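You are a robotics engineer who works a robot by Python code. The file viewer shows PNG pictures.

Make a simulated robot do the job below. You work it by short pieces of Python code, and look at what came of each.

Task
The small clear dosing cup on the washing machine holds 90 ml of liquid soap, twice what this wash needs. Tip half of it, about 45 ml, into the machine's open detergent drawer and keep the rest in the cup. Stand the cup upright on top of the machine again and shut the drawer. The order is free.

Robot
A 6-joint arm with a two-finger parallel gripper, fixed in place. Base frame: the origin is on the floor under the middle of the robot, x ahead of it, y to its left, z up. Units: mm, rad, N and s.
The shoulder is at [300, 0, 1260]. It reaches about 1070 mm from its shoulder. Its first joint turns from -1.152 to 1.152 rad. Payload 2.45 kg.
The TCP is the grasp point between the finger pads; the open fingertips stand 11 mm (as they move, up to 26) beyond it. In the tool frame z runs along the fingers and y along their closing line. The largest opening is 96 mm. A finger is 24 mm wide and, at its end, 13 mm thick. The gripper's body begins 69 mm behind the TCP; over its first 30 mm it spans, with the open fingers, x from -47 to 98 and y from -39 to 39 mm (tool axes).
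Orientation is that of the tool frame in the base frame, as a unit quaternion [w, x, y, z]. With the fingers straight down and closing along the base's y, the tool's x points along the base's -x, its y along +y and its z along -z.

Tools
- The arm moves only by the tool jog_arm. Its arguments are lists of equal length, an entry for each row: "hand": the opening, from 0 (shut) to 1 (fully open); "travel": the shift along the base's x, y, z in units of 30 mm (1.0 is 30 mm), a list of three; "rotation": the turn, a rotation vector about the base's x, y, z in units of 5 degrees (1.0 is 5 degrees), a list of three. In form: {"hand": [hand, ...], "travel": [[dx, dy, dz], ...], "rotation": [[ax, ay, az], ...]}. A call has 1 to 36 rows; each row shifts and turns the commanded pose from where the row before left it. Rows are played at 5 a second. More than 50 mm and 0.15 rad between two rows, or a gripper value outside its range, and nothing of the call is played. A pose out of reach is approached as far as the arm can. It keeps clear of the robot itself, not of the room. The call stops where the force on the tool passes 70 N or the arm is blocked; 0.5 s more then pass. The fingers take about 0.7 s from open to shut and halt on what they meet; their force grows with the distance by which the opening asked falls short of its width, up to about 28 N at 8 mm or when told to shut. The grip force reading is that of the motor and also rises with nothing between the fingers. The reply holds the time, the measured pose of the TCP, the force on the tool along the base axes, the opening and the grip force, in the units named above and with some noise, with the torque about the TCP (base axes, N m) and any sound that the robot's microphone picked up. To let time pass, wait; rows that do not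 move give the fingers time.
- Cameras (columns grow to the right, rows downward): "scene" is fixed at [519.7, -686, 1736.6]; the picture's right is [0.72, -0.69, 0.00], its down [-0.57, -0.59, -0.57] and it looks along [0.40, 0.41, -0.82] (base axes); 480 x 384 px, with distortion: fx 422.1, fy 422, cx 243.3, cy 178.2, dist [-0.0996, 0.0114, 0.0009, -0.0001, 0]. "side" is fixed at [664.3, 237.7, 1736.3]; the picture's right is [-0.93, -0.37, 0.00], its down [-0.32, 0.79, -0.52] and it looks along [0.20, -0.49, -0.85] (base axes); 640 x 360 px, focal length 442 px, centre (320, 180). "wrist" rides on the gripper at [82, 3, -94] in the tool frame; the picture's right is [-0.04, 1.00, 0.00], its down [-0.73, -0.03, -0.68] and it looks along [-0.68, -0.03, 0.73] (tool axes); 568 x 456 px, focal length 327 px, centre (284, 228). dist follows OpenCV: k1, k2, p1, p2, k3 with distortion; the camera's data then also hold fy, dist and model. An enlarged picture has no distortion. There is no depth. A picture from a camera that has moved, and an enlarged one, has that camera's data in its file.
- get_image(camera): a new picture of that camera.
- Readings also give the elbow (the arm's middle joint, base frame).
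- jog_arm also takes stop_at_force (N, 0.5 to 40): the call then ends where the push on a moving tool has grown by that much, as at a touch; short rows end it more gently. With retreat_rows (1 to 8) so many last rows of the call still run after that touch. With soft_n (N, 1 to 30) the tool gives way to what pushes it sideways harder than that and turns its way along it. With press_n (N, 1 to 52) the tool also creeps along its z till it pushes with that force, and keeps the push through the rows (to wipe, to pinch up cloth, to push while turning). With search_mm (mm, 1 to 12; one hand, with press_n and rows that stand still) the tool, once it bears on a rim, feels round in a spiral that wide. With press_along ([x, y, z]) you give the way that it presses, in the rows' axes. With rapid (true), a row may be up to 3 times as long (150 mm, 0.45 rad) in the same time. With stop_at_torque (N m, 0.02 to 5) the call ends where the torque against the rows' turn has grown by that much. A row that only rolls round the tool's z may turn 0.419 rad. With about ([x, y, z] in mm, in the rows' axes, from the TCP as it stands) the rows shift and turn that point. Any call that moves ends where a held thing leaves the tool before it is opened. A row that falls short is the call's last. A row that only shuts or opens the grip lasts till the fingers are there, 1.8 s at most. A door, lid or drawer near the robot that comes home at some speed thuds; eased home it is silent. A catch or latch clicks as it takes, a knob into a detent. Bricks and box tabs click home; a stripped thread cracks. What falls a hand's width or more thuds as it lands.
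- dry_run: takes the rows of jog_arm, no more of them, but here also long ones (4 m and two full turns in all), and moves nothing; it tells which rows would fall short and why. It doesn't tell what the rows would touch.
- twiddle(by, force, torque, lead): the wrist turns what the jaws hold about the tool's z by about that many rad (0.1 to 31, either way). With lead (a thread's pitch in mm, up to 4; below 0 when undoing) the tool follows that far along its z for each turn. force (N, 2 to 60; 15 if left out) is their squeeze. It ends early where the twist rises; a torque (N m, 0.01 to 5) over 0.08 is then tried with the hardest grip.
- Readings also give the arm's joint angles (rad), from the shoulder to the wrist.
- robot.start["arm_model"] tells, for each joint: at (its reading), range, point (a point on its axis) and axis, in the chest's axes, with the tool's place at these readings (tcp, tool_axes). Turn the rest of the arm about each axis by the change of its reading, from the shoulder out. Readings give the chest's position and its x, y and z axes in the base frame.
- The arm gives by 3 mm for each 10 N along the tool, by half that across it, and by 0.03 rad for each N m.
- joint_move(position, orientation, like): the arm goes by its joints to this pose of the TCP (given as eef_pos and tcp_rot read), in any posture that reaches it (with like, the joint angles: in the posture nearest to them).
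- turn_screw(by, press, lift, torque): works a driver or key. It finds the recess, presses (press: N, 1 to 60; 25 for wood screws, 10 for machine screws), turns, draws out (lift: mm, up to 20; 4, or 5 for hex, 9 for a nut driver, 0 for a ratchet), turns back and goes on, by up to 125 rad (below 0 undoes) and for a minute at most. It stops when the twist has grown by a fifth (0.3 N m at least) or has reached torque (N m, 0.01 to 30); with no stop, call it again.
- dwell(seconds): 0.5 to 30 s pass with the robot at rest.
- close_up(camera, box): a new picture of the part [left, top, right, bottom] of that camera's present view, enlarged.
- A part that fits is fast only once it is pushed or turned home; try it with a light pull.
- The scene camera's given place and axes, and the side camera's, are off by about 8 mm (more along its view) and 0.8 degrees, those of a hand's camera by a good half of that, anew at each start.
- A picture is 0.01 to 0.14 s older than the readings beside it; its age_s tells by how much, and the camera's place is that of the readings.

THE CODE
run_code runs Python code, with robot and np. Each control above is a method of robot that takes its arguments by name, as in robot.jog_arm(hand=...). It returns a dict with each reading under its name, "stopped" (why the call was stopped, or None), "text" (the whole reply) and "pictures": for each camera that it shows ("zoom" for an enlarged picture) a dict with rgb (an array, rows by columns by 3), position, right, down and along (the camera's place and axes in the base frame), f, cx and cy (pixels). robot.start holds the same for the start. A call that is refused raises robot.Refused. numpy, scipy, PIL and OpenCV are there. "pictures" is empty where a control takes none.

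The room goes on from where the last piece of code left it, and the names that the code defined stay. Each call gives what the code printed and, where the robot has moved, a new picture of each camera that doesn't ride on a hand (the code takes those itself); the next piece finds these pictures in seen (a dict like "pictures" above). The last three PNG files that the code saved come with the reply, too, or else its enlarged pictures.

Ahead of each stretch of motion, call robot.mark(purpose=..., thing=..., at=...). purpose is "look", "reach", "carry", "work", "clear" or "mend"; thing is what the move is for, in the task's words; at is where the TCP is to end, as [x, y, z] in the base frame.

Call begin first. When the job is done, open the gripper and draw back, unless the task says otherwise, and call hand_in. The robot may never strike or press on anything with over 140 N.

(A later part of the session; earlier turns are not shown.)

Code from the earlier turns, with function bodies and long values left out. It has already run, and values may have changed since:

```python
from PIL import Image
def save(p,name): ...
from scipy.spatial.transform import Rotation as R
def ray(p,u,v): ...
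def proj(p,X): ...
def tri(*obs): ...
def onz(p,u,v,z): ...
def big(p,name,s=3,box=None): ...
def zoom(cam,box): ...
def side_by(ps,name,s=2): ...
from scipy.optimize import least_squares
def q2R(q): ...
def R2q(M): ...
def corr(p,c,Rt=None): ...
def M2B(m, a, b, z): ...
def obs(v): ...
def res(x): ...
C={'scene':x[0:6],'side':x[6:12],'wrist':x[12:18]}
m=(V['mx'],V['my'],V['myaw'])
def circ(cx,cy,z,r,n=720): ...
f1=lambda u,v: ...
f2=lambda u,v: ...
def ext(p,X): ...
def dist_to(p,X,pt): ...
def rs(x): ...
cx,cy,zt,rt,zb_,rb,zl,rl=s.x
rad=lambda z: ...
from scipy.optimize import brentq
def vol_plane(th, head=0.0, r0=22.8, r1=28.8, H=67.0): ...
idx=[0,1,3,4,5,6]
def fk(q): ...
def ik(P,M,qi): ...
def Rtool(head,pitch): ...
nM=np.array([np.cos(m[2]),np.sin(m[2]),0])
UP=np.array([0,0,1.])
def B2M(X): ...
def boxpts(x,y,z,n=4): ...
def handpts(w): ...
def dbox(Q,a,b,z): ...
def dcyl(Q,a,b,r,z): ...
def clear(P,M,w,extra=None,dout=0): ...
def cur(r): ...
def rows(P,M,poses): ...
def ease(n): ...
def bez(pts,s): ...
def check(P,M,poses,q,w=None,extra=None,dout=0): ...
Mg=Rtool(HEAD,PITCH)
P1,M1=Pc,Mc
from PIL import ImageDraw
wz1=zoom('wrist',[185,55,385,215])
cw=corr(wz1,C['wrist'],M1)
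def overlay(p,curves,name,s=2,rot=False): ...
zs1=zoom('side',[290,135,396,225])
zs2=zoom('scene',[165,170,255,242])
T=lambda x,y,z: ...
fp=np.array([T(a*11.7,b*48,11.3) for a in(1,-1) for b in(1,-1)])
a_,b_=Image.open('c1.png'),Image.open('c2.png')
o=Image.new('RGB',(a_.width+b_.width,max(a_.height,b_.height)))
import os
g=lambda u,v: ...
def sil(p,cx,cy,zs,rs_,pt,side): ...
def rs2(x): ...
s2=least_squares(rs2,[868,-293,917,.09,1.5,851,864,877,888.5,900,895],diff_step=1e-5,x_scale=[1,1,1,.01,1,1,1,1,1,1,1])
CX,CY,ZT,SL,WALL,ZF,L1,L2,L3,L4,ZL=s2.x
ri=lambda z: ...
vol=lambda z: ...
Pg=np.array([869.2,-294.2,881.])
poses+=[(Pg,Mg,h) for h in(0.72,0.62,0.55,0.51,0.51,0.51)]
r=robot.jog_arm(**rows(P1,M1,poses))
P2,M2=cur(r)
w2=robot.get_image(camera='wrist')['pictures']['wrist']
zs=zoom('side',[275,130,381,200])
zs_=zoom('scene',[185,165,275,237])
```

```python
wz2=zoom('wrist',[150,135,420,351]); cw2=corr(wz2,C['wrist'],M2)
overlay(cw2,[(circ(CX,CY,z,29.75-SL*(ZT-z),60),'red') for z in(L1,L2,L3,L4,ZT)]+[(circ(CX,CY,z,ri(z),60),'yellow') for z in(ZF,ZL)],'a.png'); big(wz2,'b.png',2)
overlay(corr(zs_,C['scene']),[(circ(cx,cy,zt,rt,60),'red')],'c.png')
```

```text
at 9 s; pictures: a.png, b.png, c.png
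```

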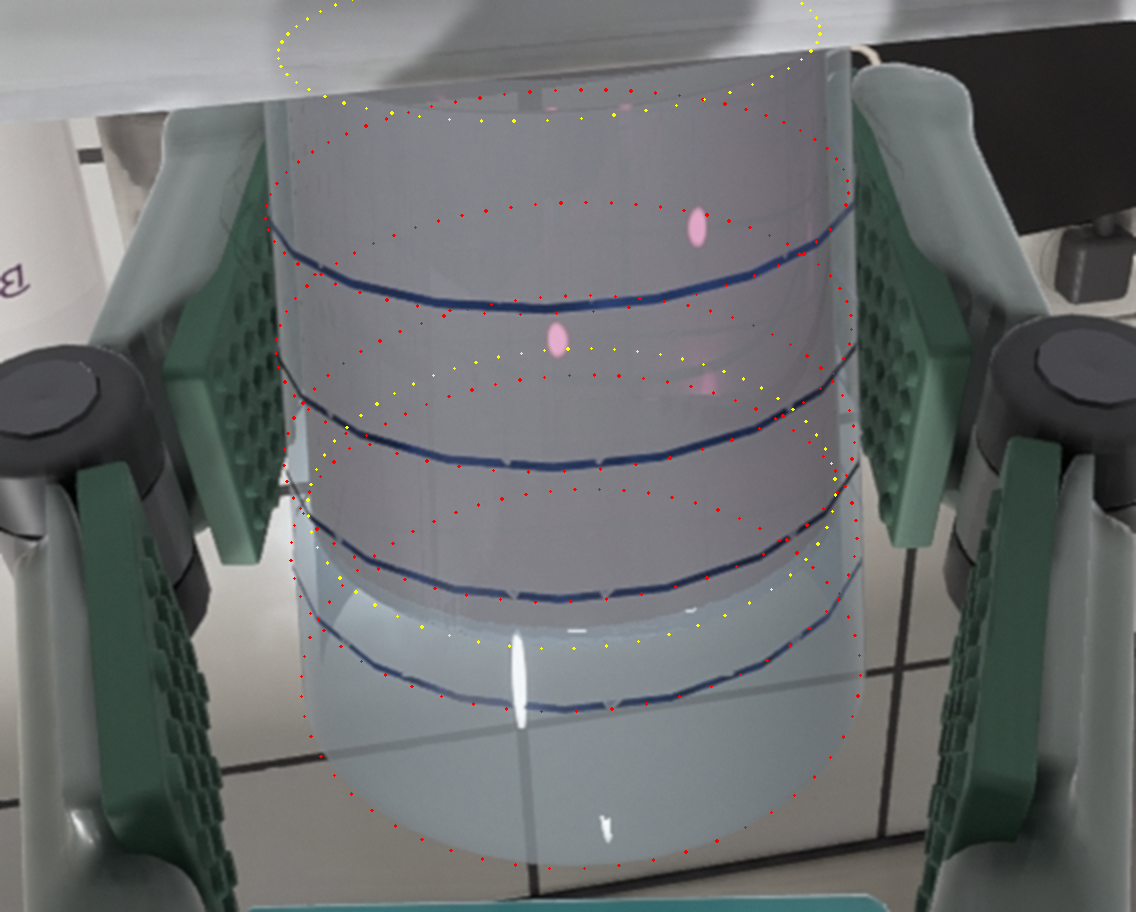

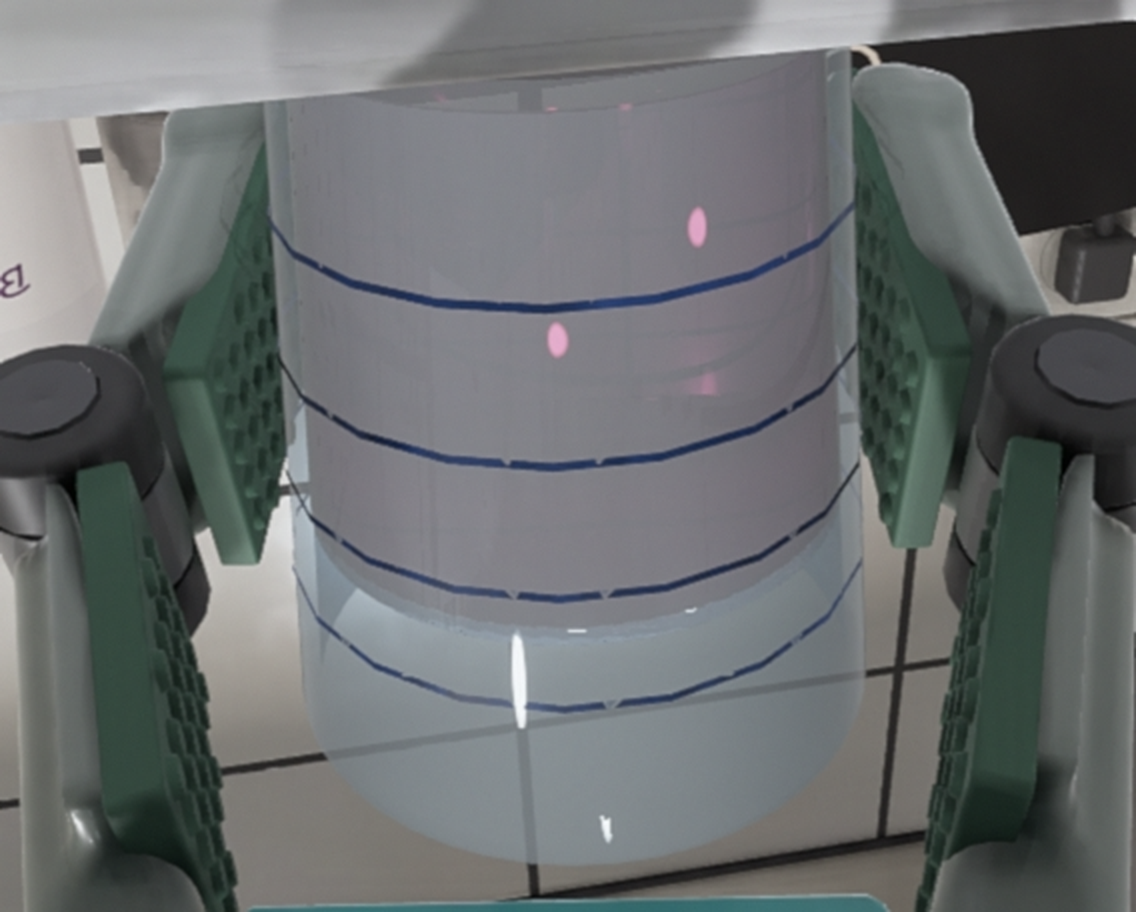

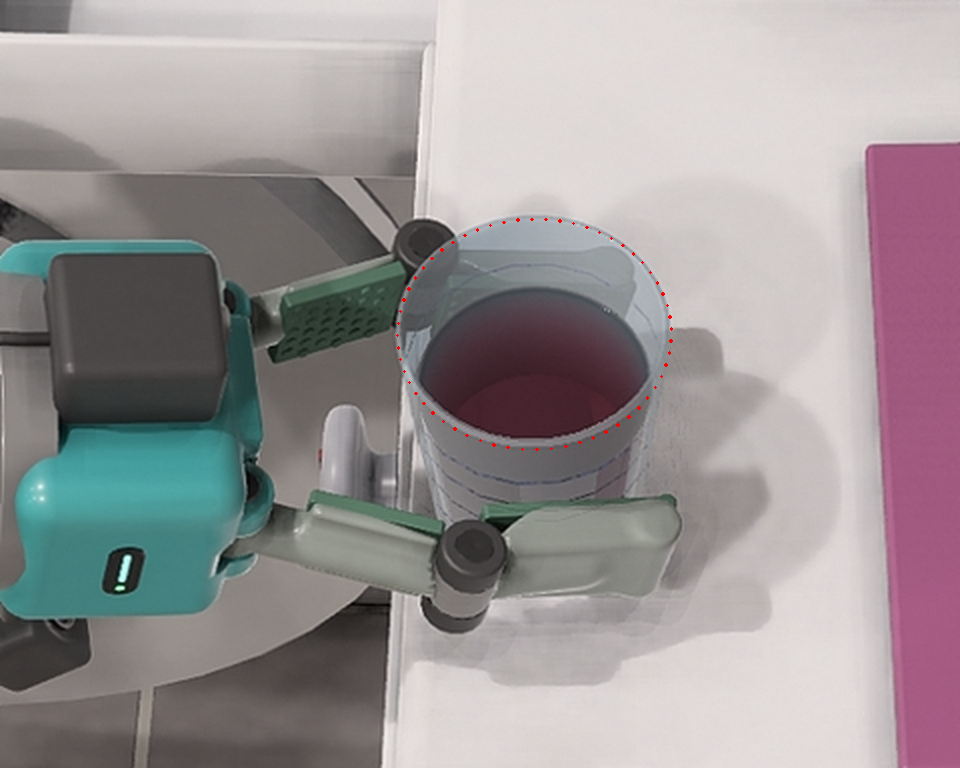

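```python
def Rcup(head,tilt):
    h=np.array([np.cos(np.radians(head)),np.sin(np.radians(head)),0]); y=np.array([-h[1],h[0],0]); t=np.radians(tilt)
    z=UP*np.cos(t)+h*np.sin(t); return np.stack([np.cross(y,z),y,z],1)
head2=np.degrees(np.arctan2(M2[1,2],M2[0,2])); print(head2,np.degrees(np.arcsin(-M2[2,2])),M2[2,1])
Kc=M2.T@Rcup(head2,0); kc=M2.T@(np.array([CX,CY,ZT])-P2)   # cup frame (origin rim centre) in tool
LIP=kc+Kc@np.array([29.,0,0]); print(kc,LIP)
cup_pts=np.vstack([circ(0,0,0,30,16),circ(0,0,-70,24,16),circ(0,0,-35,27,16)])@Kc.T+kc
def pose_lip(L,head,tilt):
    M=Rcup(head,tilt)@Kc.T; return L-M@LIP,M
HP=-25; GR=0.51
def lipz(t): return 830+70*np.cos(np.radians(t))-5*np.sin(np.radians(t))
def lip_at(t): return M2B(m,-60,-120,lipz(t))
Pe,Me=pose_lip(lip_at(28),HP,28); print(B2M(Pe))
ctrl=[P2,P2+UP*55-nM*8,M2B(m,-70,-290,945),M2B(m,-105,-165,940),Pe]
def sm(u): u=np.clip(u,0,1); return u*u*(3-2*u)
poses=[]
N=26
for i,s in enumerate(ease(N)):
    u=(i+1)/N
    poses.append((bez(ctrl,s),Rcup(head2+(HP-head2)*s,28*sm((u-0.5)/0.5))@Kc.T,GR))
qn=np.array([r['joint angles'][i] for i in idx])
qq=check(P2,M2,poses,qn,54,cup_pts)
print(robot.dry_run(**rows(P2,M2,poses))['text'])
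pp=[(*pose_lip(lip_at(t),HP,t),GR) for t in range(32,68,4)]
check(Pe,Me,pp,qq,54,cup_pts);
```

```text
-35.06854998128632 12.241290902289267 0.003734487532549291
[-36.386  -1.976  -6.889] [-42.535  -1.952  21.452]
[-101.898 -133.103  870.855]
[  34. -335.  882.] step 1 0.001 [ 0.41  0.01  1.95 -0.34 -0.64  0.33] {'mach': 0, 'knob': 25, 'cup': 0}
[  34. -335.  884.] step 2 0.002 [ 0.41  0.01  1.96 -0.34 -0.65  0.32] {'mach': 2, 'knob': 25, 'cup': 0}
[  33. -335.  888.] step 4 0.003 [ 0.41  0.02  1.97 -0.33 -0.65  0.31] {'mach': 6, 'knob': 27, 'cup': 0}
[  31. -334.  893.] step 5 0.004 [ 0.41  0.01  1.98 -0.32 -0.66  0.3 ] {'mach': 11, 'knob': 30, 'cup': 0}
[  28. -333.  899.] step 7 0.005 [ 0.4   0.01  2.   -0.31 -0.68  0.29] {'mach': 17, 'knob': 35, 'cup': 0}
[  23. -331.  905.] step 8 0.007 [ 0.4   0.01  2.02 -0.3  -0.69  0.28] {'mach': 23, 'knob': 40, 'cup': 0}
[  17. -327.  911.] step 10 0.008 [ 0.39  0.    2.04 -0.3  -0.71  0.27] {'mach': 29, 'knob': 46, 'cup': 0}
[   8. -322.  917.] step 12 0.008 [ 0.37 -0.    2.06 -0.3  -0.73  0.28] {'mach': 35, 'knob': 55, 'cup': 0}
[  -2. -314.  922.] step 14 0.009 [ 0.35 -0.01  2.09 -0.31 -0.75  0.28] {'mach': 40, 'knob': 64, 'cup': 0}
[ -13. -305.  927.] step 16 0.010 [ 0.32 -0.02  2.11 -0.34 -0.77  0.3 ] {'mach': 45, 'cup': 0}
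[ -25. -293.  930.] step 17 0.010 [ 0.28 -0.03  2.13 -0.37 -0.78  0.33] {'mach': 48, 'cup': 0}
[ -38. -279.  932.] step 19 0.010 [ 0.24 -0.04  2.14 -0.41 -0.8   0.36] {'mach': 52, 'cup': 15}
[ -50. -263.  933.] step 20 0.011 [ 0.2  -0.04  2.15 -0.45 -0.81  0.4 ] {'mach': 57, 'cup': 34}
[ -62. -246.  932.] step 20 0.013 [ 0.15 -0.04  2.15 -0.49 -0.84  0.43] {'mach': 62, 'drawer': 62, 'cup': 53}
[ -72. -229.  930.] step 20 0.025 [ 0.1  -0.03  2.15 -0.51 -0.88  0.45] {'mach': 67, 'drawer': 48}
[ -81. -211.  926.] step 20 0.036 [ 0.06 -0.02  2.14 -0.53 -0.93  0.46] {'drawer': 38}
[ -88. -195.  921.] step 19 0.045 [ 0.03  0.    2.13 -0.53 -0.99  0.47] {'drawer': 36}
[ -93. -180.  914.] step 17 0.052 [-0.    0.03  2.12 -0.51 -1.05  0.46] {'drawer': 39}
[ -97. -167.  907.] step 15 0.056 [-0.02  0.05  2.1  -0.49 -1.11  0.46] {'drawer': 41}
[-100. -157.  900.] step 13 0.057 [-0.03  0.08  2.08 -0.47 -1.17  0.45] {'drawer': 37}
[-101. -148.  892.] step 11 0.055 [-0.04  0.1   2.06 -0.45 -1.22  0.44] {'drawer': 29}
[-102. -142.  885.] step 9 0.051 [-0.04  0.12  2.04 -0.42 -1.27  0.42] {'mach': 70, 'drawer': 22}
[-102. -138.  879.] step 7 0.044 [-0.04  0.14  2.02 -0.4  -1.31  0.42] {'mach': 67, 'drawer': 15}
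[-102. -135.  875.] step 5 0.035 [-0.04  0.15  2.01 -0.38 -1.34  0.41] {'mach': 65, 'drawer': 10}
[-102. -134.  872.] step 3 0.023 [-0.04  0.16  2.   -0.37 -1.36  0.4 ] {'mach': 64, 'drawer': 7}
[-102. -133.  871.] step 1 0.008 [-0.04  0.17  2.   -0.36 -1.37  0.4 ] {'mach': 64, 'drawer': 6}
every row is in reach
[-103. -134.  871.] step 1 0.070 [-0.03  0.2   1.99 -0.33 -1.45  0.38] {'mach': 65, 'drawer': 6}
[-104. -134.  871.] step 1 0.070 [-0.02  0.23  1.98 -0.3  -1.53  0.37] {'mach': 66, 'drawer': 6}
[-105. -134.  871.] step 1 0.070 [-0.01  0.26  1.96 -0.27 -1.61  0.35] {'mach': 65, 'drawer': 6}
[-105. -134.  871.] step 1 0.070 [ 0.    0.29  1.94 -0.24 -1.68  0.35] {'mach': 64, 'drawer': 6}
[-105. -134.  871.] step 1 0.070 [ 0.01  0.32  1.92 -0.21 -1.76  0.34] {'mach': 62, 'drawer': 6}
[-105. -134.  870.] step 1 0.070 [ 0.02  0.35  1.89 -0.18 -1.82  0.34] {'mach': 61, 'drawer': 6}
[-105. -134.  869.] step 1 0.070 [ 0.03  0.38  1.86 -0.15 -1.88  0.33] {'mach': 59, 'drawer': 6}
[-105. -134.  868.] step 1 0.070 [ 0.04  0.42  1.82 -0.13 -1.94  0.33] {'mach': 58, 'drawer': 6}
[-104. -134.  867.] step 1 0.070 [ 0.05  0.45  1.77 -0.1  -2.    0.34] {'mach': 57, 'drawer': 6}
at 9 s; pictures: scene, side
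```

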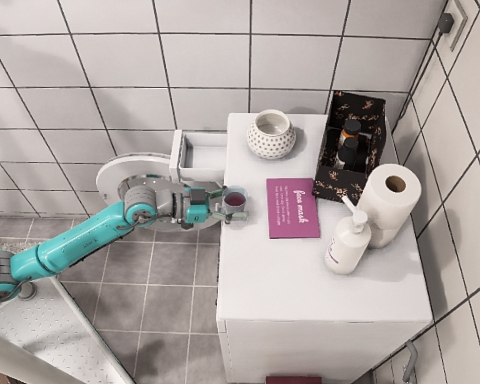

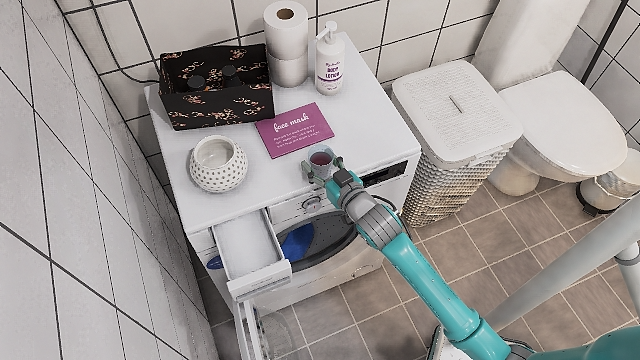

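```python
def lipz(t): return 834+70*np.cos(np.radians(t))-5*np.sin(np.radians(t))
Pe,Me=pose_lip(lip_at(28),HP,28); ctrl[-1]=Pe
poses=[(bez(ctrl,s),Rcup(head2+(HP-head2)*s,28*sm(((i+1)/N-0.5)/0.5))@Kc.T,GR) for i,s in enumerate(ease(N))]
robot.mark(purpose='carry',thing='dosing cup to the detergent drawer',at=[float(v) for v in Pe])
r=robot.jog_arm(**rows(P2,M2,poses)); print(r['text'])
P3,M3=cur(r)
def state(P,M):
    A=M@Kc; return dict(tilt=round(np.degrees(np.arccos(A[2,2])),2),lip=B2M(P+M@LIP).round(1))
print(state(P3,M3))
d0=robot.dwell(seconds=3); print(d0['text'])
def cupcurves(P,M):
    A=M@Kc; o=P+M@kc
    return [(circ(0,0,z-ZT,29.75-SL*(ZT-z),60)@A.T+o,'red') for z in(L1,L2,L3,L4,ZT)]+[(circ(0,0,ZF-ZT,ri(ZF),60)@A.T+o,'yellow')]
wz3=zoom('wrist',[130,105,440,353]); overlay(corr(wz3,C['wrist'],M3),cupcurves(P3,M3),'a.png')
zq=zoom('scene',[150,105,250,185]); big(zq,'b.png',2)
big(robot.get_image(camera='wrist')['pictures']['wrist'],'c.png',2)
```

```text
time_s: 15.1
eef_pos: [918.1, -56.3, 875.5]
tcp_rot: [0.411, 0.197, 0.886, -0.089]
wrist_force: [-0.7, 0.1, 0.1]
moment: [-0.01, -0.01, -0.02]
width: 53.9
grip_force: 14.9
joint angles: [-0.033, 0.168, 0.0, 2.005, -0.358, -1.372, 0.393]
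elbow: [412.8, 5.5, 828.6]
joints allow a turn about the tool's z of: [2.618, -3.316]
chest position: [301.2, -0.1, 1260.6]
chest axes: [[1.0, 0.0, -0.0009], [0.0, 1.0, -0.0001], [0.0009, 0.0001, 1.0]]
{'tilt': np.float64(28.04), 'lip': array([ -58.3, -121.1,  894.1])}
time_s: 18.1
eef_pos: [917.6, -53.8, 874.0]
tcp_rot: [0.411, 0.196, 0.886, -0.09]
wrist_force: [-0.3, 0.2, -1.2]
mean force: [-0.06, -0.04, -1.07]
moment: [0.0, -0.02, 0.02]
width: 53.9
grip_force: 15.6
joint angles: [-0.035, 0.168, 0.0, 2.005, -0.36, -1.372, 0.393]
elbow: [412.8, 5.5, 828.6]
chest position: [301.2, -0.1, 1260.6]
chest axes: [[1.0, 0.0, -0.0009], [0.0, 1.0, -0.0001], [0.0009, 0.0001, 1.0]]
at 18 s; pictures: scene, side, a.png, b.png, c.png
```

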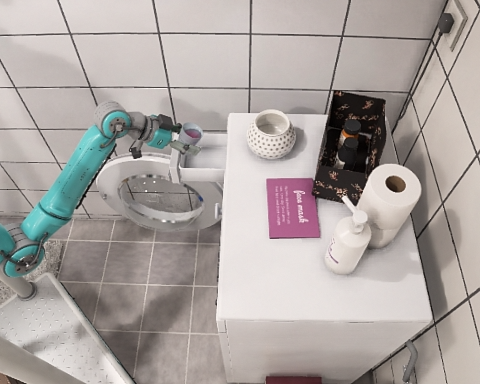

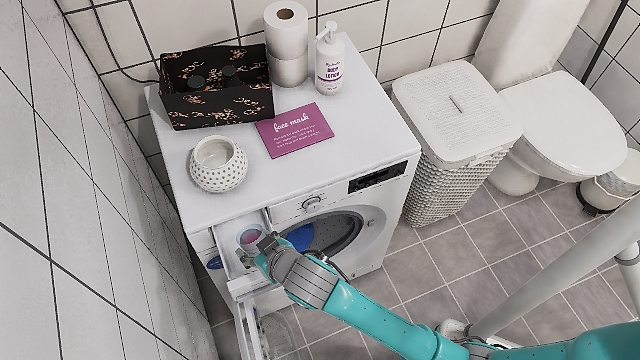

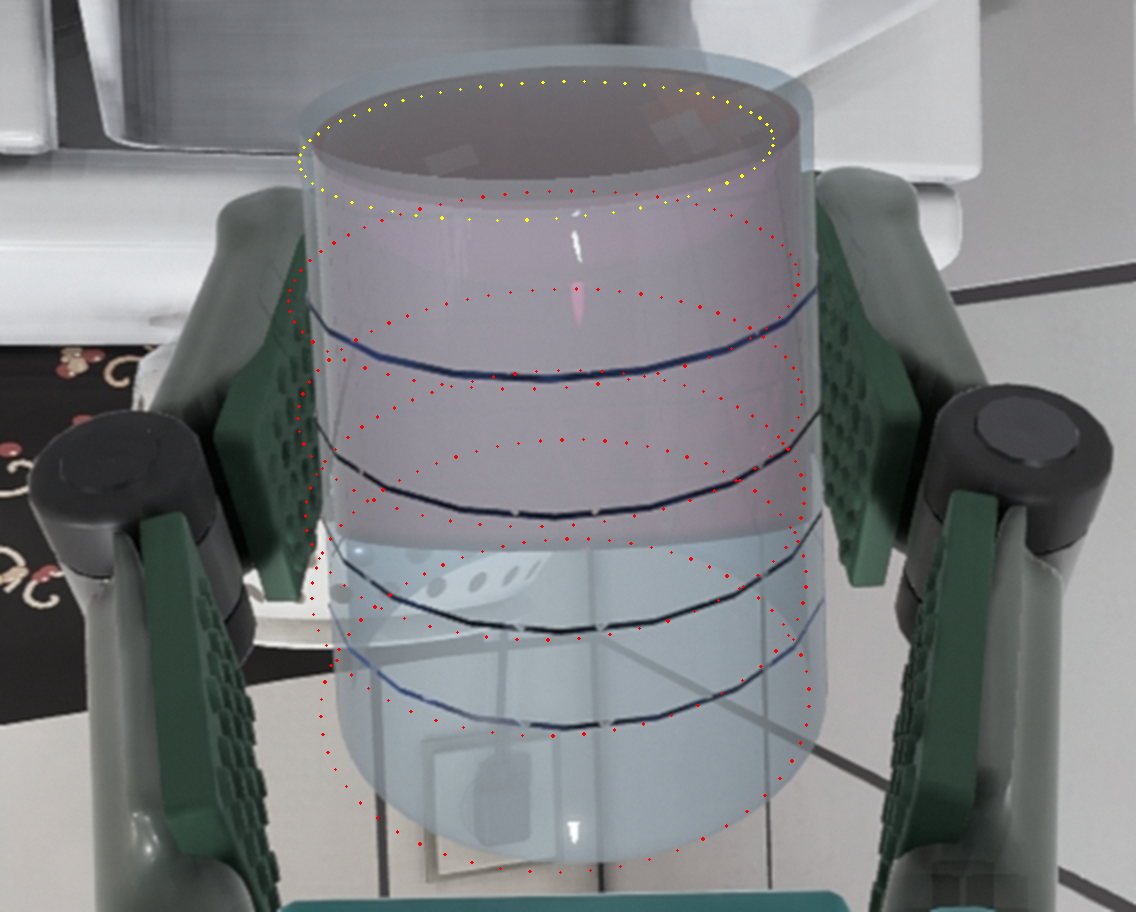

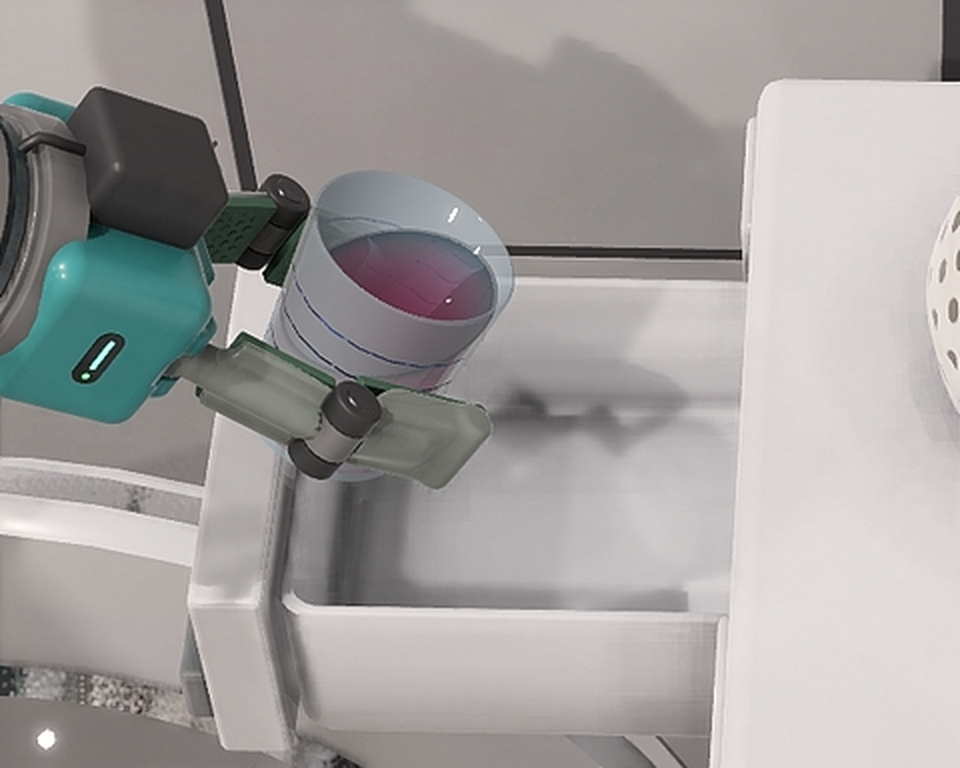

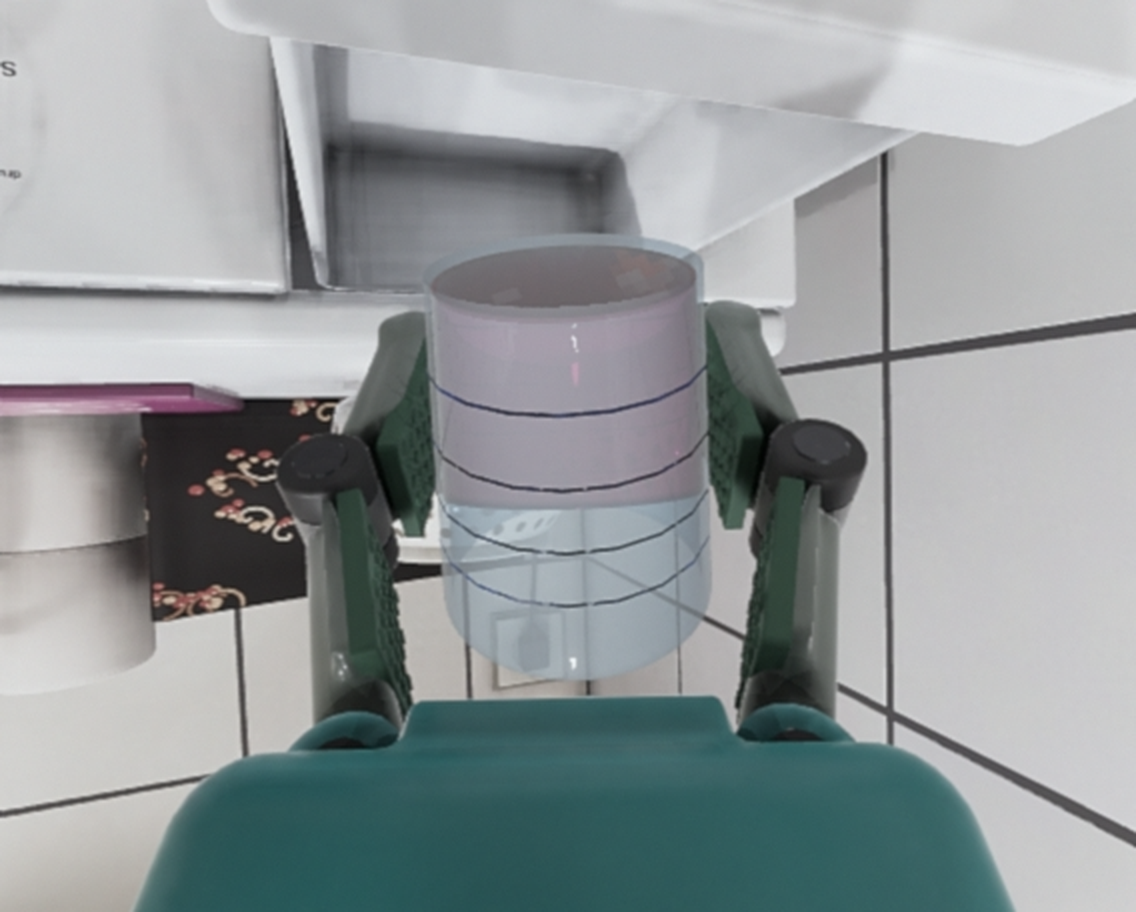

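```python
def camframe(p):
    q=dict(p); q.update(position=np.zeros(3),right=np.array([1.,0,0]),down=np.array([0,1.,0]),along=np.array([0,0,1.])); return q
def camR(p): return np.stack([p['right'],p['down'],p['along']],1)
cf=camframe(wz3); c2c=corr(wz2,C['wrist'],M2)
A0=camR(c2c).T@Rcup(head2,0); o0=camR(c2c).T@(np.array([CX,CY,ZT])-c2c['position'])
ro=lambda z:29.75-SL*(ZT-z)
def cc(A,o,z,r_): return circ(0,0,z-ZT,r_)@A.T+o
def rs3(x):
    A=A0@R.from_rotvec([x[3],x[4],0]).as_matrix(); o=o0+x[:3]; r=[]
    for z,qs in((L1,[(545,379),(380,357),(730,349)]),(L2,[(555,517),(387,488),(735,481)]),(L3,[(560,631),(393,598),(740,591)]),(L4,[(568,727),(402,690),(742,688)])):
        for q in qs: r.append(dist_to(cf,cc(A,o,z,ro(z)+.15),g(*q)))
    for q in[(575,863),(400,808),(760,803)]: r.append(dist_to(cf,cc(A,o,ZT,ro(ZT)),g(*q)))
    for q in[(590,66),(313,146),(799,117),(520,194)]: r.append(dist_to(cf,cc(A,o,x[5],ri(x[5])),g(*q)))
    for q in[(590,44),(298,135),(813,105),(520,180)][:3]: r.append(dist_to(cf,cc(A,o,x[6],ro(x[6])),g(*q)))
    return r
s3=least_squares(rs3,[0,0,0,0,0,ZF,848],diff_step=None,x_scale=[1,1,1,.01,.01,1,1]); print(s3.x,np.round(s3.fun,1))
Ac=A0@R.from_rotvec([s3.x[3],s3.x[4],0]).as_matrix(); oc=o0+s3.x[:3]; ZF2=s3.x[5]
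def upcup(p,Mt): return Ac.T@camR(corr(p,C['wrist'],Mt)).T@UP
def volume(nrm,hh,zf=None):
    zf=ZF2 if zf is None else zf
    z=zf+(np.arange(400)+.5)/400*(ZT-zf); r_=ri(z); s_=np.hypot(nrm[0],nrm[1])
    u=np.clip(((z-ZT)*nrm[2]-hh)/max(s_,1e-6)/r_,-1,1)
    return float((r_*r_*(np.arccos(u)-u*np.sqrt(1-u*u))).sum()*(ZT-zf)/400/1000)
def hit(p,u,v):
    # first hit of a wrist pixel's ray on the cup's inner wall or floor, cup frame
    _,d=ray(camframe(p),u,v); o=Ac.T@(-oc); d=Ac.T@d; t=np.arange(40,220,0.02); X=o+t[:,None]*d
    ins=(np.hypot(X[:,0],X[:,1])<=ri(X[:,2]+ZT))&(X[:,2]+ZT>=ZF2)&(X[:,2]<=0); return X[ins.argmax()]
nr=upcup(wz3,M3); print('tilt',np.degrees(np.arccos(nr[2])),nr)
for q in[(560,549),(450,547),(680,544),(360,541),(790,531)]:
    X=hit(wz3,*g(*q)); print(X,round(volume(nr,X@nr),1))
print([round(volume(np.array([0,0,1.]),z-ZT),1) for z in(L1,L2,L3,L4,ZL)])
d1=robot.dwell(seconds=5); print(d1['mean force'])
```

```text
[  0.475  -0.749  -0.653  -0.001   0.005 850.546 848.863] [ 0.1  0.1  0.7 -0.1 -0.1 -0.3 -0.   0.8 -0.1 -0.2  0.2  1.3 -0.  -1.4
 -1.7 -1.7  2.4  2.7 -1.4 -0.4 -0.4 -0.7]
tilt 28.259867145798907 [-0.474 -0.005  0.881]
[-24.817  -0.69  -35.762] 83.3
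[-22.379 -10.988 -34.645] 83.0
[-22.719  10.284 -34.407] 83.7
[-13.504 -21.464 -29.481] 84.0
[-12.373  22.257 -28.243] 84.8
[23.5, 46.9, 70.1, 93.3, 82.8]
[-0.03, -0.14, -1.1]
at 23 s; pictures: scene, side
```

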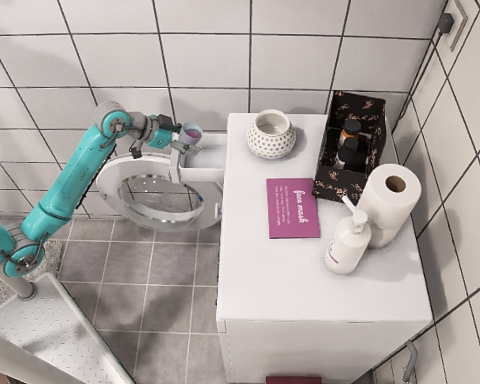

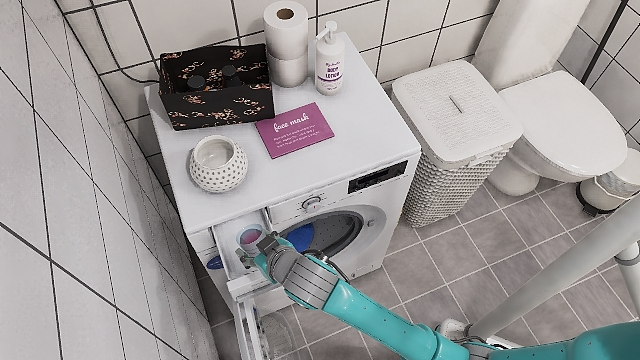

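```python
def tiltposes(ts): return [(*pose_lip(lip_at(t),HP,t),GR) for t in ts]
ts=[28.5,30,32,34.5,36.5,38]+list(np.linspace(39.2,52.4,14))+[53.1,53.6,53.9,54,54,54,54,54]
poses=tiltposes(ts)
robot.mark(purpose='work',thing='pour half of the soap into the detergent drawer',at=[float(v) for v in pose_lip(lip_at(59),HP,59)[0]])
r=robot.jog_arm(**rows(Pe,Me,poses)); print(r['text']); Pcmd,Mcmd=poses[-1][:2]
P4,M4=cur(r); print(state(P4,M4))
def liqcurve(nr,v):
    hh=brentq(lambda h:volume(nr,h)*1.072-v,-90,30); pts=[]
    for a in np.linspace(0,2*np.pi,120,endpoint=False):
        e=np.array([np.cos(a),np.sin(a)]); k=e@nr[:2]
        z=(hh-ri(ZT)*k)/(nr[2]+SL*k)
        if z+ZT>=ZF2: pts.append([*(ri(z+ZT)*e),z])
    s_=np.hypot(*nr[:2]); e=nr[:2]/s_; x_=(hh-(ZF2-ZT)*nr[2])/s_
    if abs(x_)<ri(ZF2):
        w_=np.sqrt(ri(ZF2)**2-x_**2)
        for t in np.linspace(-w_,w_,25): pts.append([*(e*x_+t*np.array([-e[1],e[0]])),ZF2-ZT])
    return np.array(pts)@Ac.T+oc,hh
def look(Mt,vs=(45,55,65)):
    p=zoom('wrist',[130,105,440,353]); nr=upcup(p,Mt); print('tilt',np.degrees(np.arccos(nr[2])))
    overlay(camframe(p),[(liqcurve(nr,v)[0],c) for v,c in zip(vs,('lime','yellow','orange'))]+[(cc(Ac,oc,z,ro(z))[::24],'red') for z in(L2,L4,ZT)],'a.png'); return p,nr
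wz4,nr=look(M4)
zq=zoom('scene',[150,105,250,185]); big(zq,'b.png',2)
big(robot.get_image(camera='wrist')['pictures']['wrist'],'c.png',2)
```

```text
time_s: 28.7
eef_pos: [913.9, -53.5, 874.2]
tcp_rot: [0.203, 0.212, 0.955, -0.041]
wrist_force: [0.5, -0.5, 0.3]
mean force: [0.17, 0.0, -1.05]
moment: [-0.03, 0.03, -0.04]
width: 53.9
grip_force: 15.8
joint angles: [0.031, 0.368, 0.0, 1.883, -0.161, -1.857, 0.33]
elbow: [497.3, -6.0, 856.3]
joints allow a turn about the tool's z of: [2.618, -3.316]
chest position: [301.3, -0.2, 1260.6]
chest axes: [[1.0, 0.0, -0.0009], [0.0, 1.0, 0.0], [0.0009, 0.0, 1.0]]
{'tilt': np.float64(53.86), 'lip': array([ -59.8, -120.7,  871.8])}
tilt 54.160052456879676
at 30 s; pictures: scene, side, a.png, b.png, c.png
```

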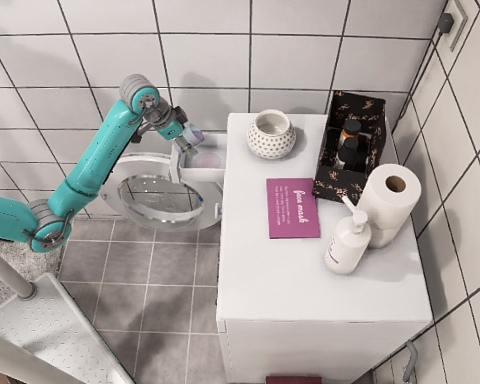

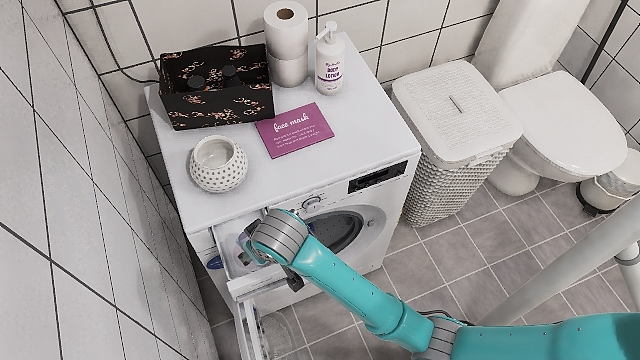

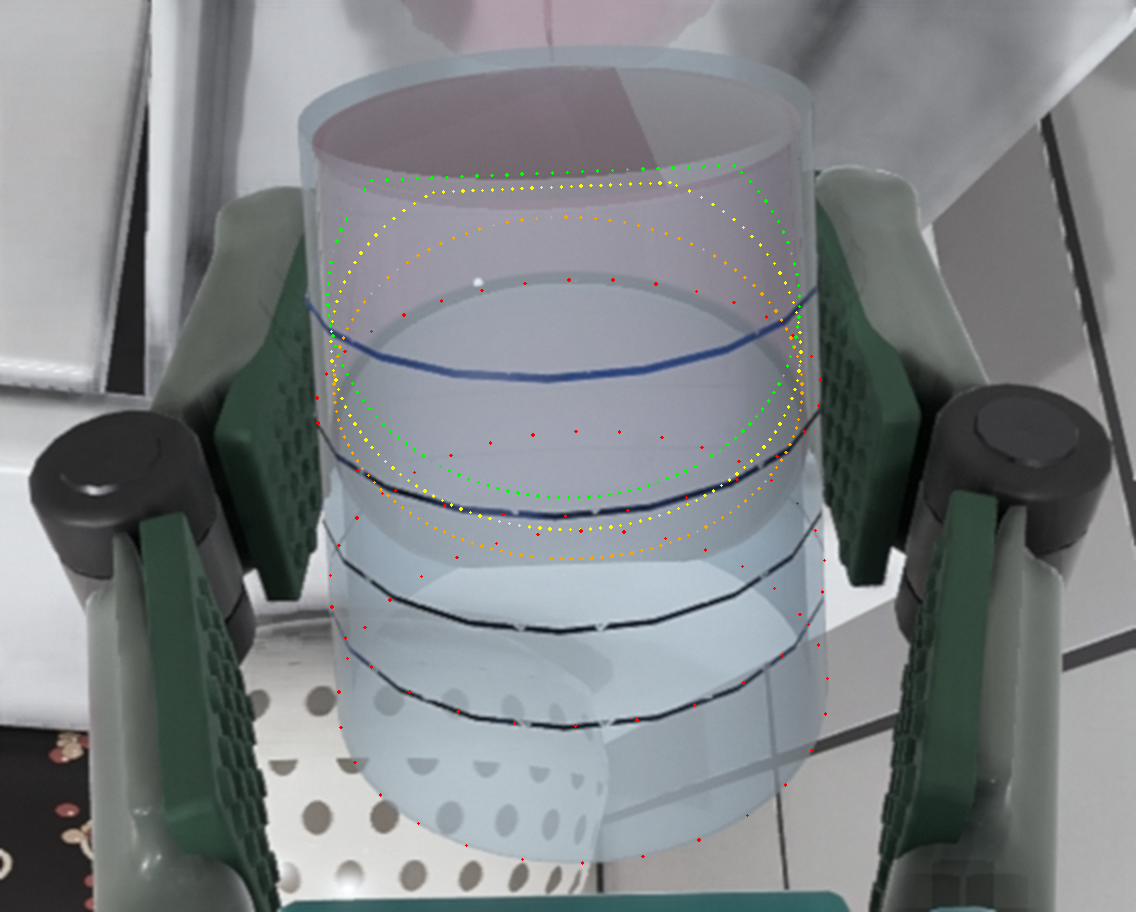

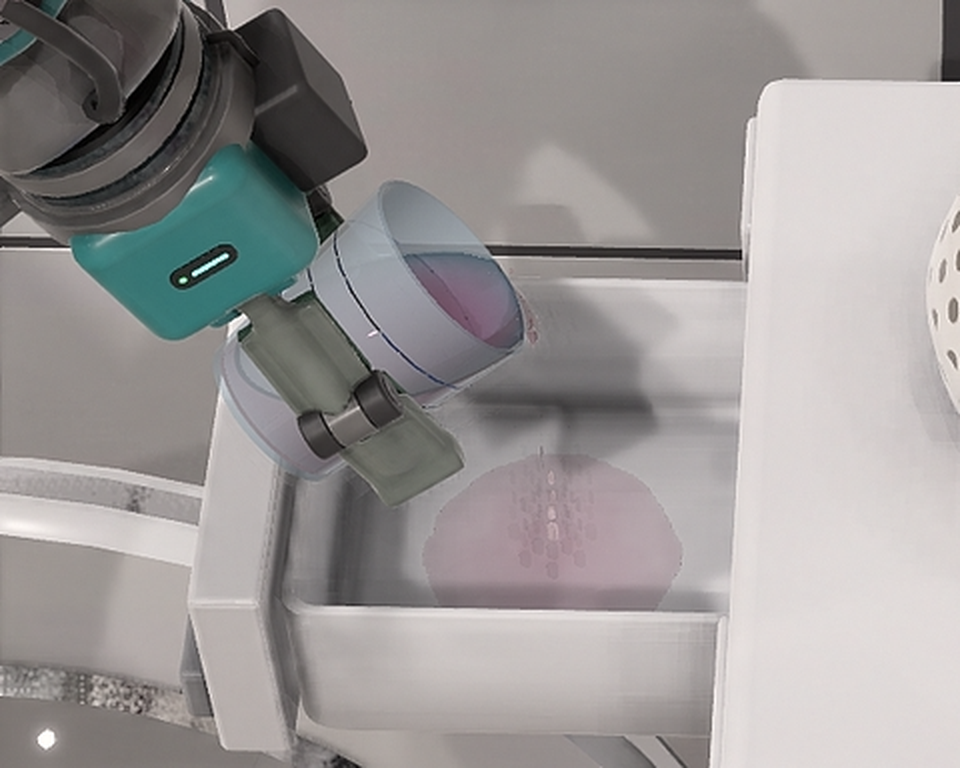

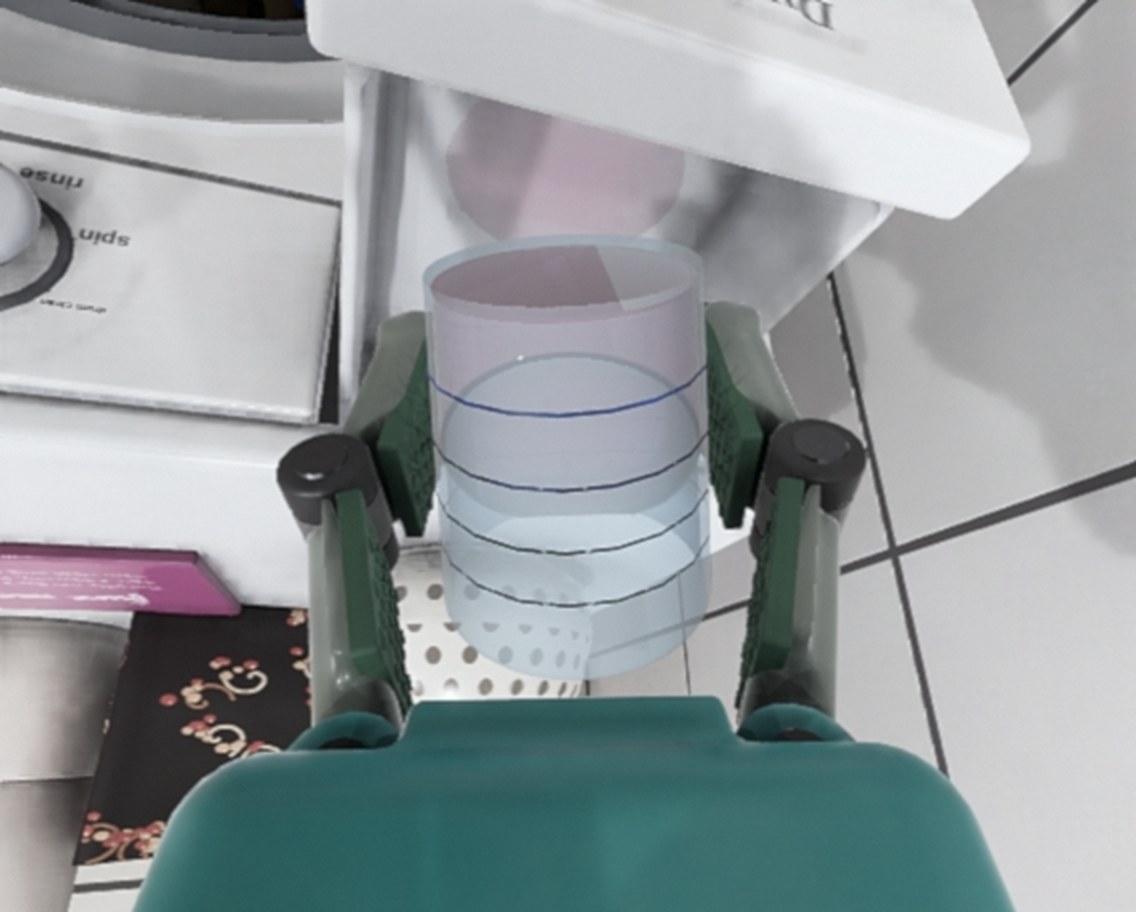

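```python
def volat(p,nr,q):
    X=hit(p,*g(*q)); return round(volume(nr,X@nr)*1.072,1)
print('head at lip for v:',[(v,round(liqcurve(nr,v)[1]-np.array([ri(ZT),0,0])@nr,1)) for v in(55,60,65,70,75)])
print([volat(wz4,nr,q) for q in[(560,272),(560,282),(420,308)]])
d=robot.dwell(seconds=3); print(d['time_s'],d['mean force'])
wz5,nr=look(M4,(60,65,70))
zq=zoom('scene',[165,115,235,171]); big(zq,'b.png',2)
```

```text
head at lip for v: [(55, np.float64(-0.9)), (60, np.float64(0.6)), (65, np.float64(2.0)), (70, np.float64(3.4)), (75, np.float64(4.8))]
[75.3, 77.2, 75.3]
37.2 [0.01, 0.03, -0.78]
tilt 54.1600560522608
at 38 s; pictures: scene, side, a.png, b.png
```

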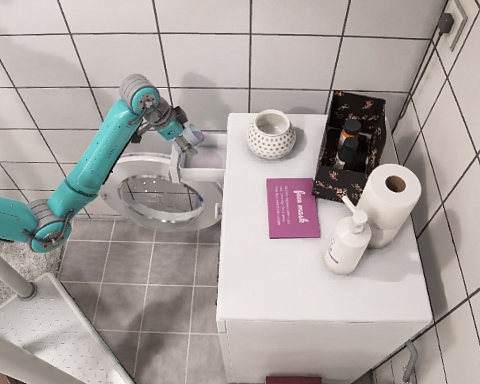

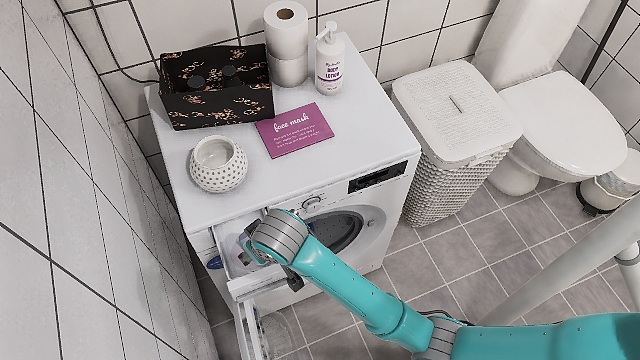

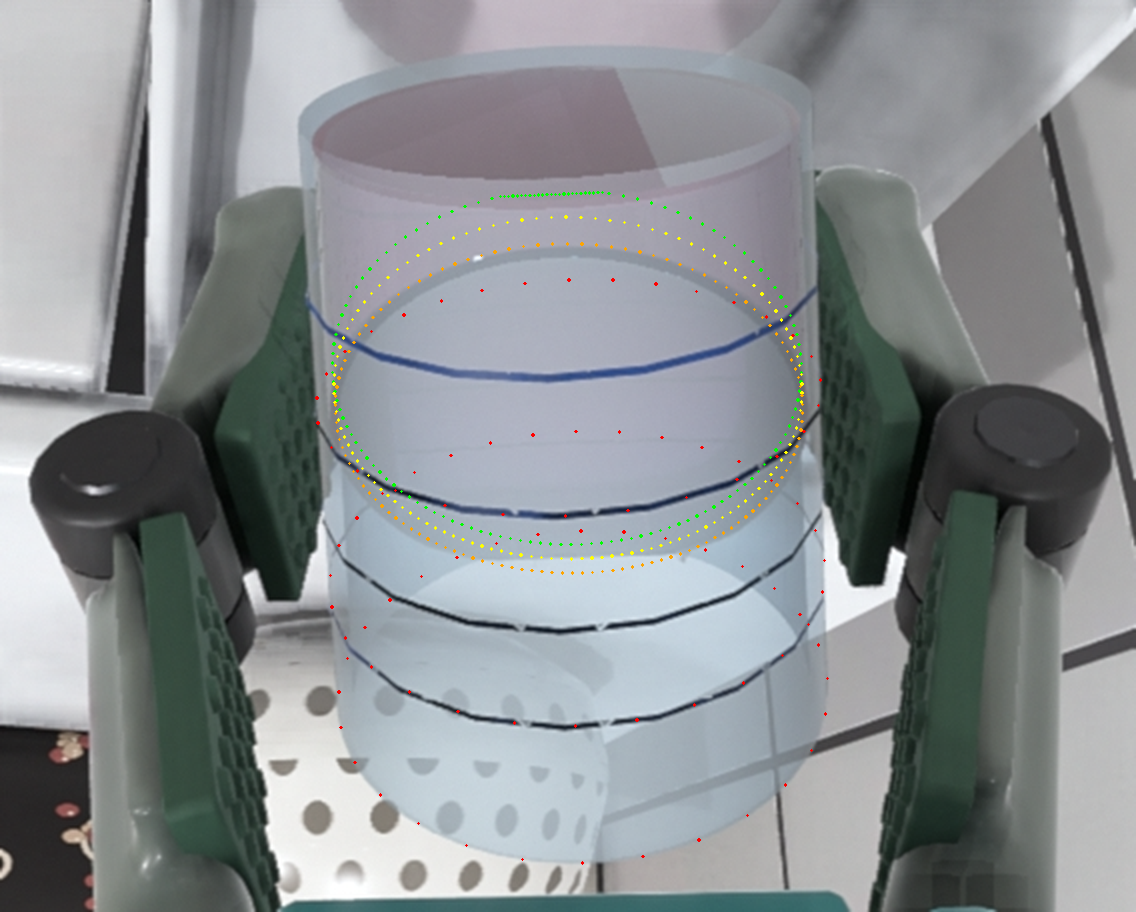

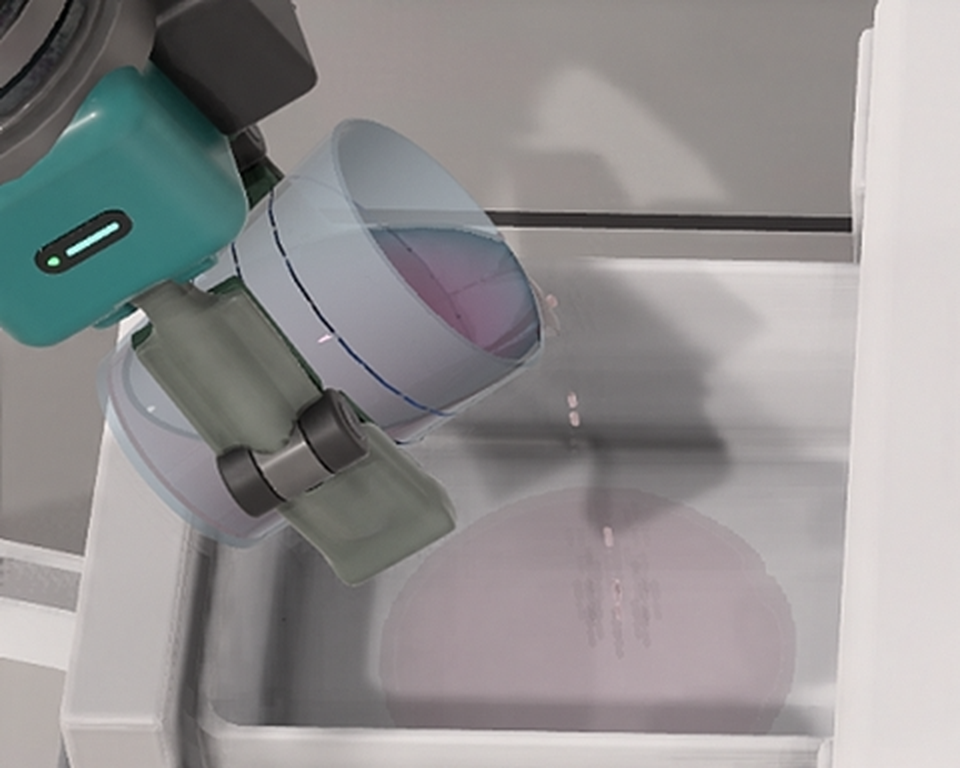

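```python
def nr_of(t): t=np.radians(t); return np.array([-np.sin(t),0,np.cos(t)])
def v_at(t,h): n_=nr_of(t); return volume(n_,np.array([ri(ZT),0,0])@n_+h)*1.072
for t in range(60,69): print(t,[round(v_at(t,h),1) for h in(2,2.5,3,3.5,4,5)])
qn=np.array([r['joint angles'][i] for i in idx])
for a,b,hp in((-60,-120,-25),(-55,-113,-25),(-55,-113,-18),(-52,-110,-18)):
    for t in(54,64,65,66):
        P,M=pose_lip(M2B(m,a,b,lipz(t)),hp,t); print(a,b,hp,t,ik(P,M,qn)[0][4].round(3),end=' | ')
    print()
```

```text
60 [49.8, 51.6, 53.4, 55.2, 57.1, 60.7]
61 [47.2, 49.0, 50.8, 52.6, 54.4, 58.1]
62 [44.6, 46.4, 48.2, 50.0, 51.8, 55.4]
63 [42.1, 43.9, 45.6, 47.4, 49.2, 52.8]
64 [39.7, 41.4, 43.1, 44.9, 46.6, 50.2]
65 [37.2, 38.9, 40.6, 42.4, 44.1, 47.7]
66 [34.9, 36.5, 38.2, 39.9, 41.6, 45.1]
67 [32.5, 34.2, 35.8, 37.5, 39.2, 42.7]
68 [30.3, 31.9, 33.5, 35.2, 36.8, 40.3]
-60 -120 -25 54 -1.862 | -60 -120 -25 64 -2.004 | -60 -120 -25 65 -2.016 | -60 -120 -25 66 -2.029 | 
-55 -113 -25 54 -1.853 | -55 -113 -25 64 -1.993 | -55 -113 -25 65 -2.006 | -55 -113 -25 66 -2.018 | 
-55 -113 -18 54 -1.843 | -55 -113 -18 64 -1.989 | -55 -113 -18 65 -2.002 | -55 -113 -18 66 -2.015 | 
-52 -110 -18 54 -1.838 | -52 -110 -18 64 -1.984 | -52 -110 -18 65 -1.997 | -52 -110 -18 66 -2.009 |
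at 38 s; pictures: none, as the robot has not moved
```

```python
def lip2(t):
    u=np.clip((t-54)/10,0,1); return M2B(m,-60+5*u,-120+6*u,lipz(t))
poses=[(*pose_lip(lip2(t),HP,t),GR) for t in 54+10*ease(12)]
r=robot.jog_arm(**rows(Pcmd,Mcmd,poses)); print(r['text']); Pcmd,Mcmd=poses[-1][:2]
P5,M5=cur(r); print(state(P5,M5))
d=robot.dwell(seconds=2); print(d['time_s'],d['mean force'])
wz6,nr=look(M5,(45,50,55)); big(wz6,'c.png',2)
zq=zoom('scene',[165,115,235,171]); big(zq,'b.png',2)
```

```text
time_s: 44.6
eef_pos: [924.0, -52.4, 871.7]
tcp_rot: [0.118, 0.215, 0.969, -0.022]
wrist_force: [0.0, -0.3, -1.1]
moment: [0.04, 0.02, -0.01]
width: 53.9
grip_force: 15.1
joint angles: [0.058, 0.463, 0.0, 1.761, -0.087, -1.993, 0.335]
elbow: [533.0, -13.9, 879.9]
joints allow a turn about the tool's z of: [2.618, -3.316]
chest position: [301.3, -0.2, 1260.6]
chest axes: [[1.0, 0.0, -0.001], [0.0, 1.0, 0.0], [0.001, 0.0, 1.0]]
{'tilt': np.float64(63.97), 'lip': array([ -54.5, -113.1,  861. ])}
46.7 [0.21, 0.13, -0.69]
tilt 64.31881699851193
at 48 s; pictures: scene, side, a.png, c.png, b.png
```

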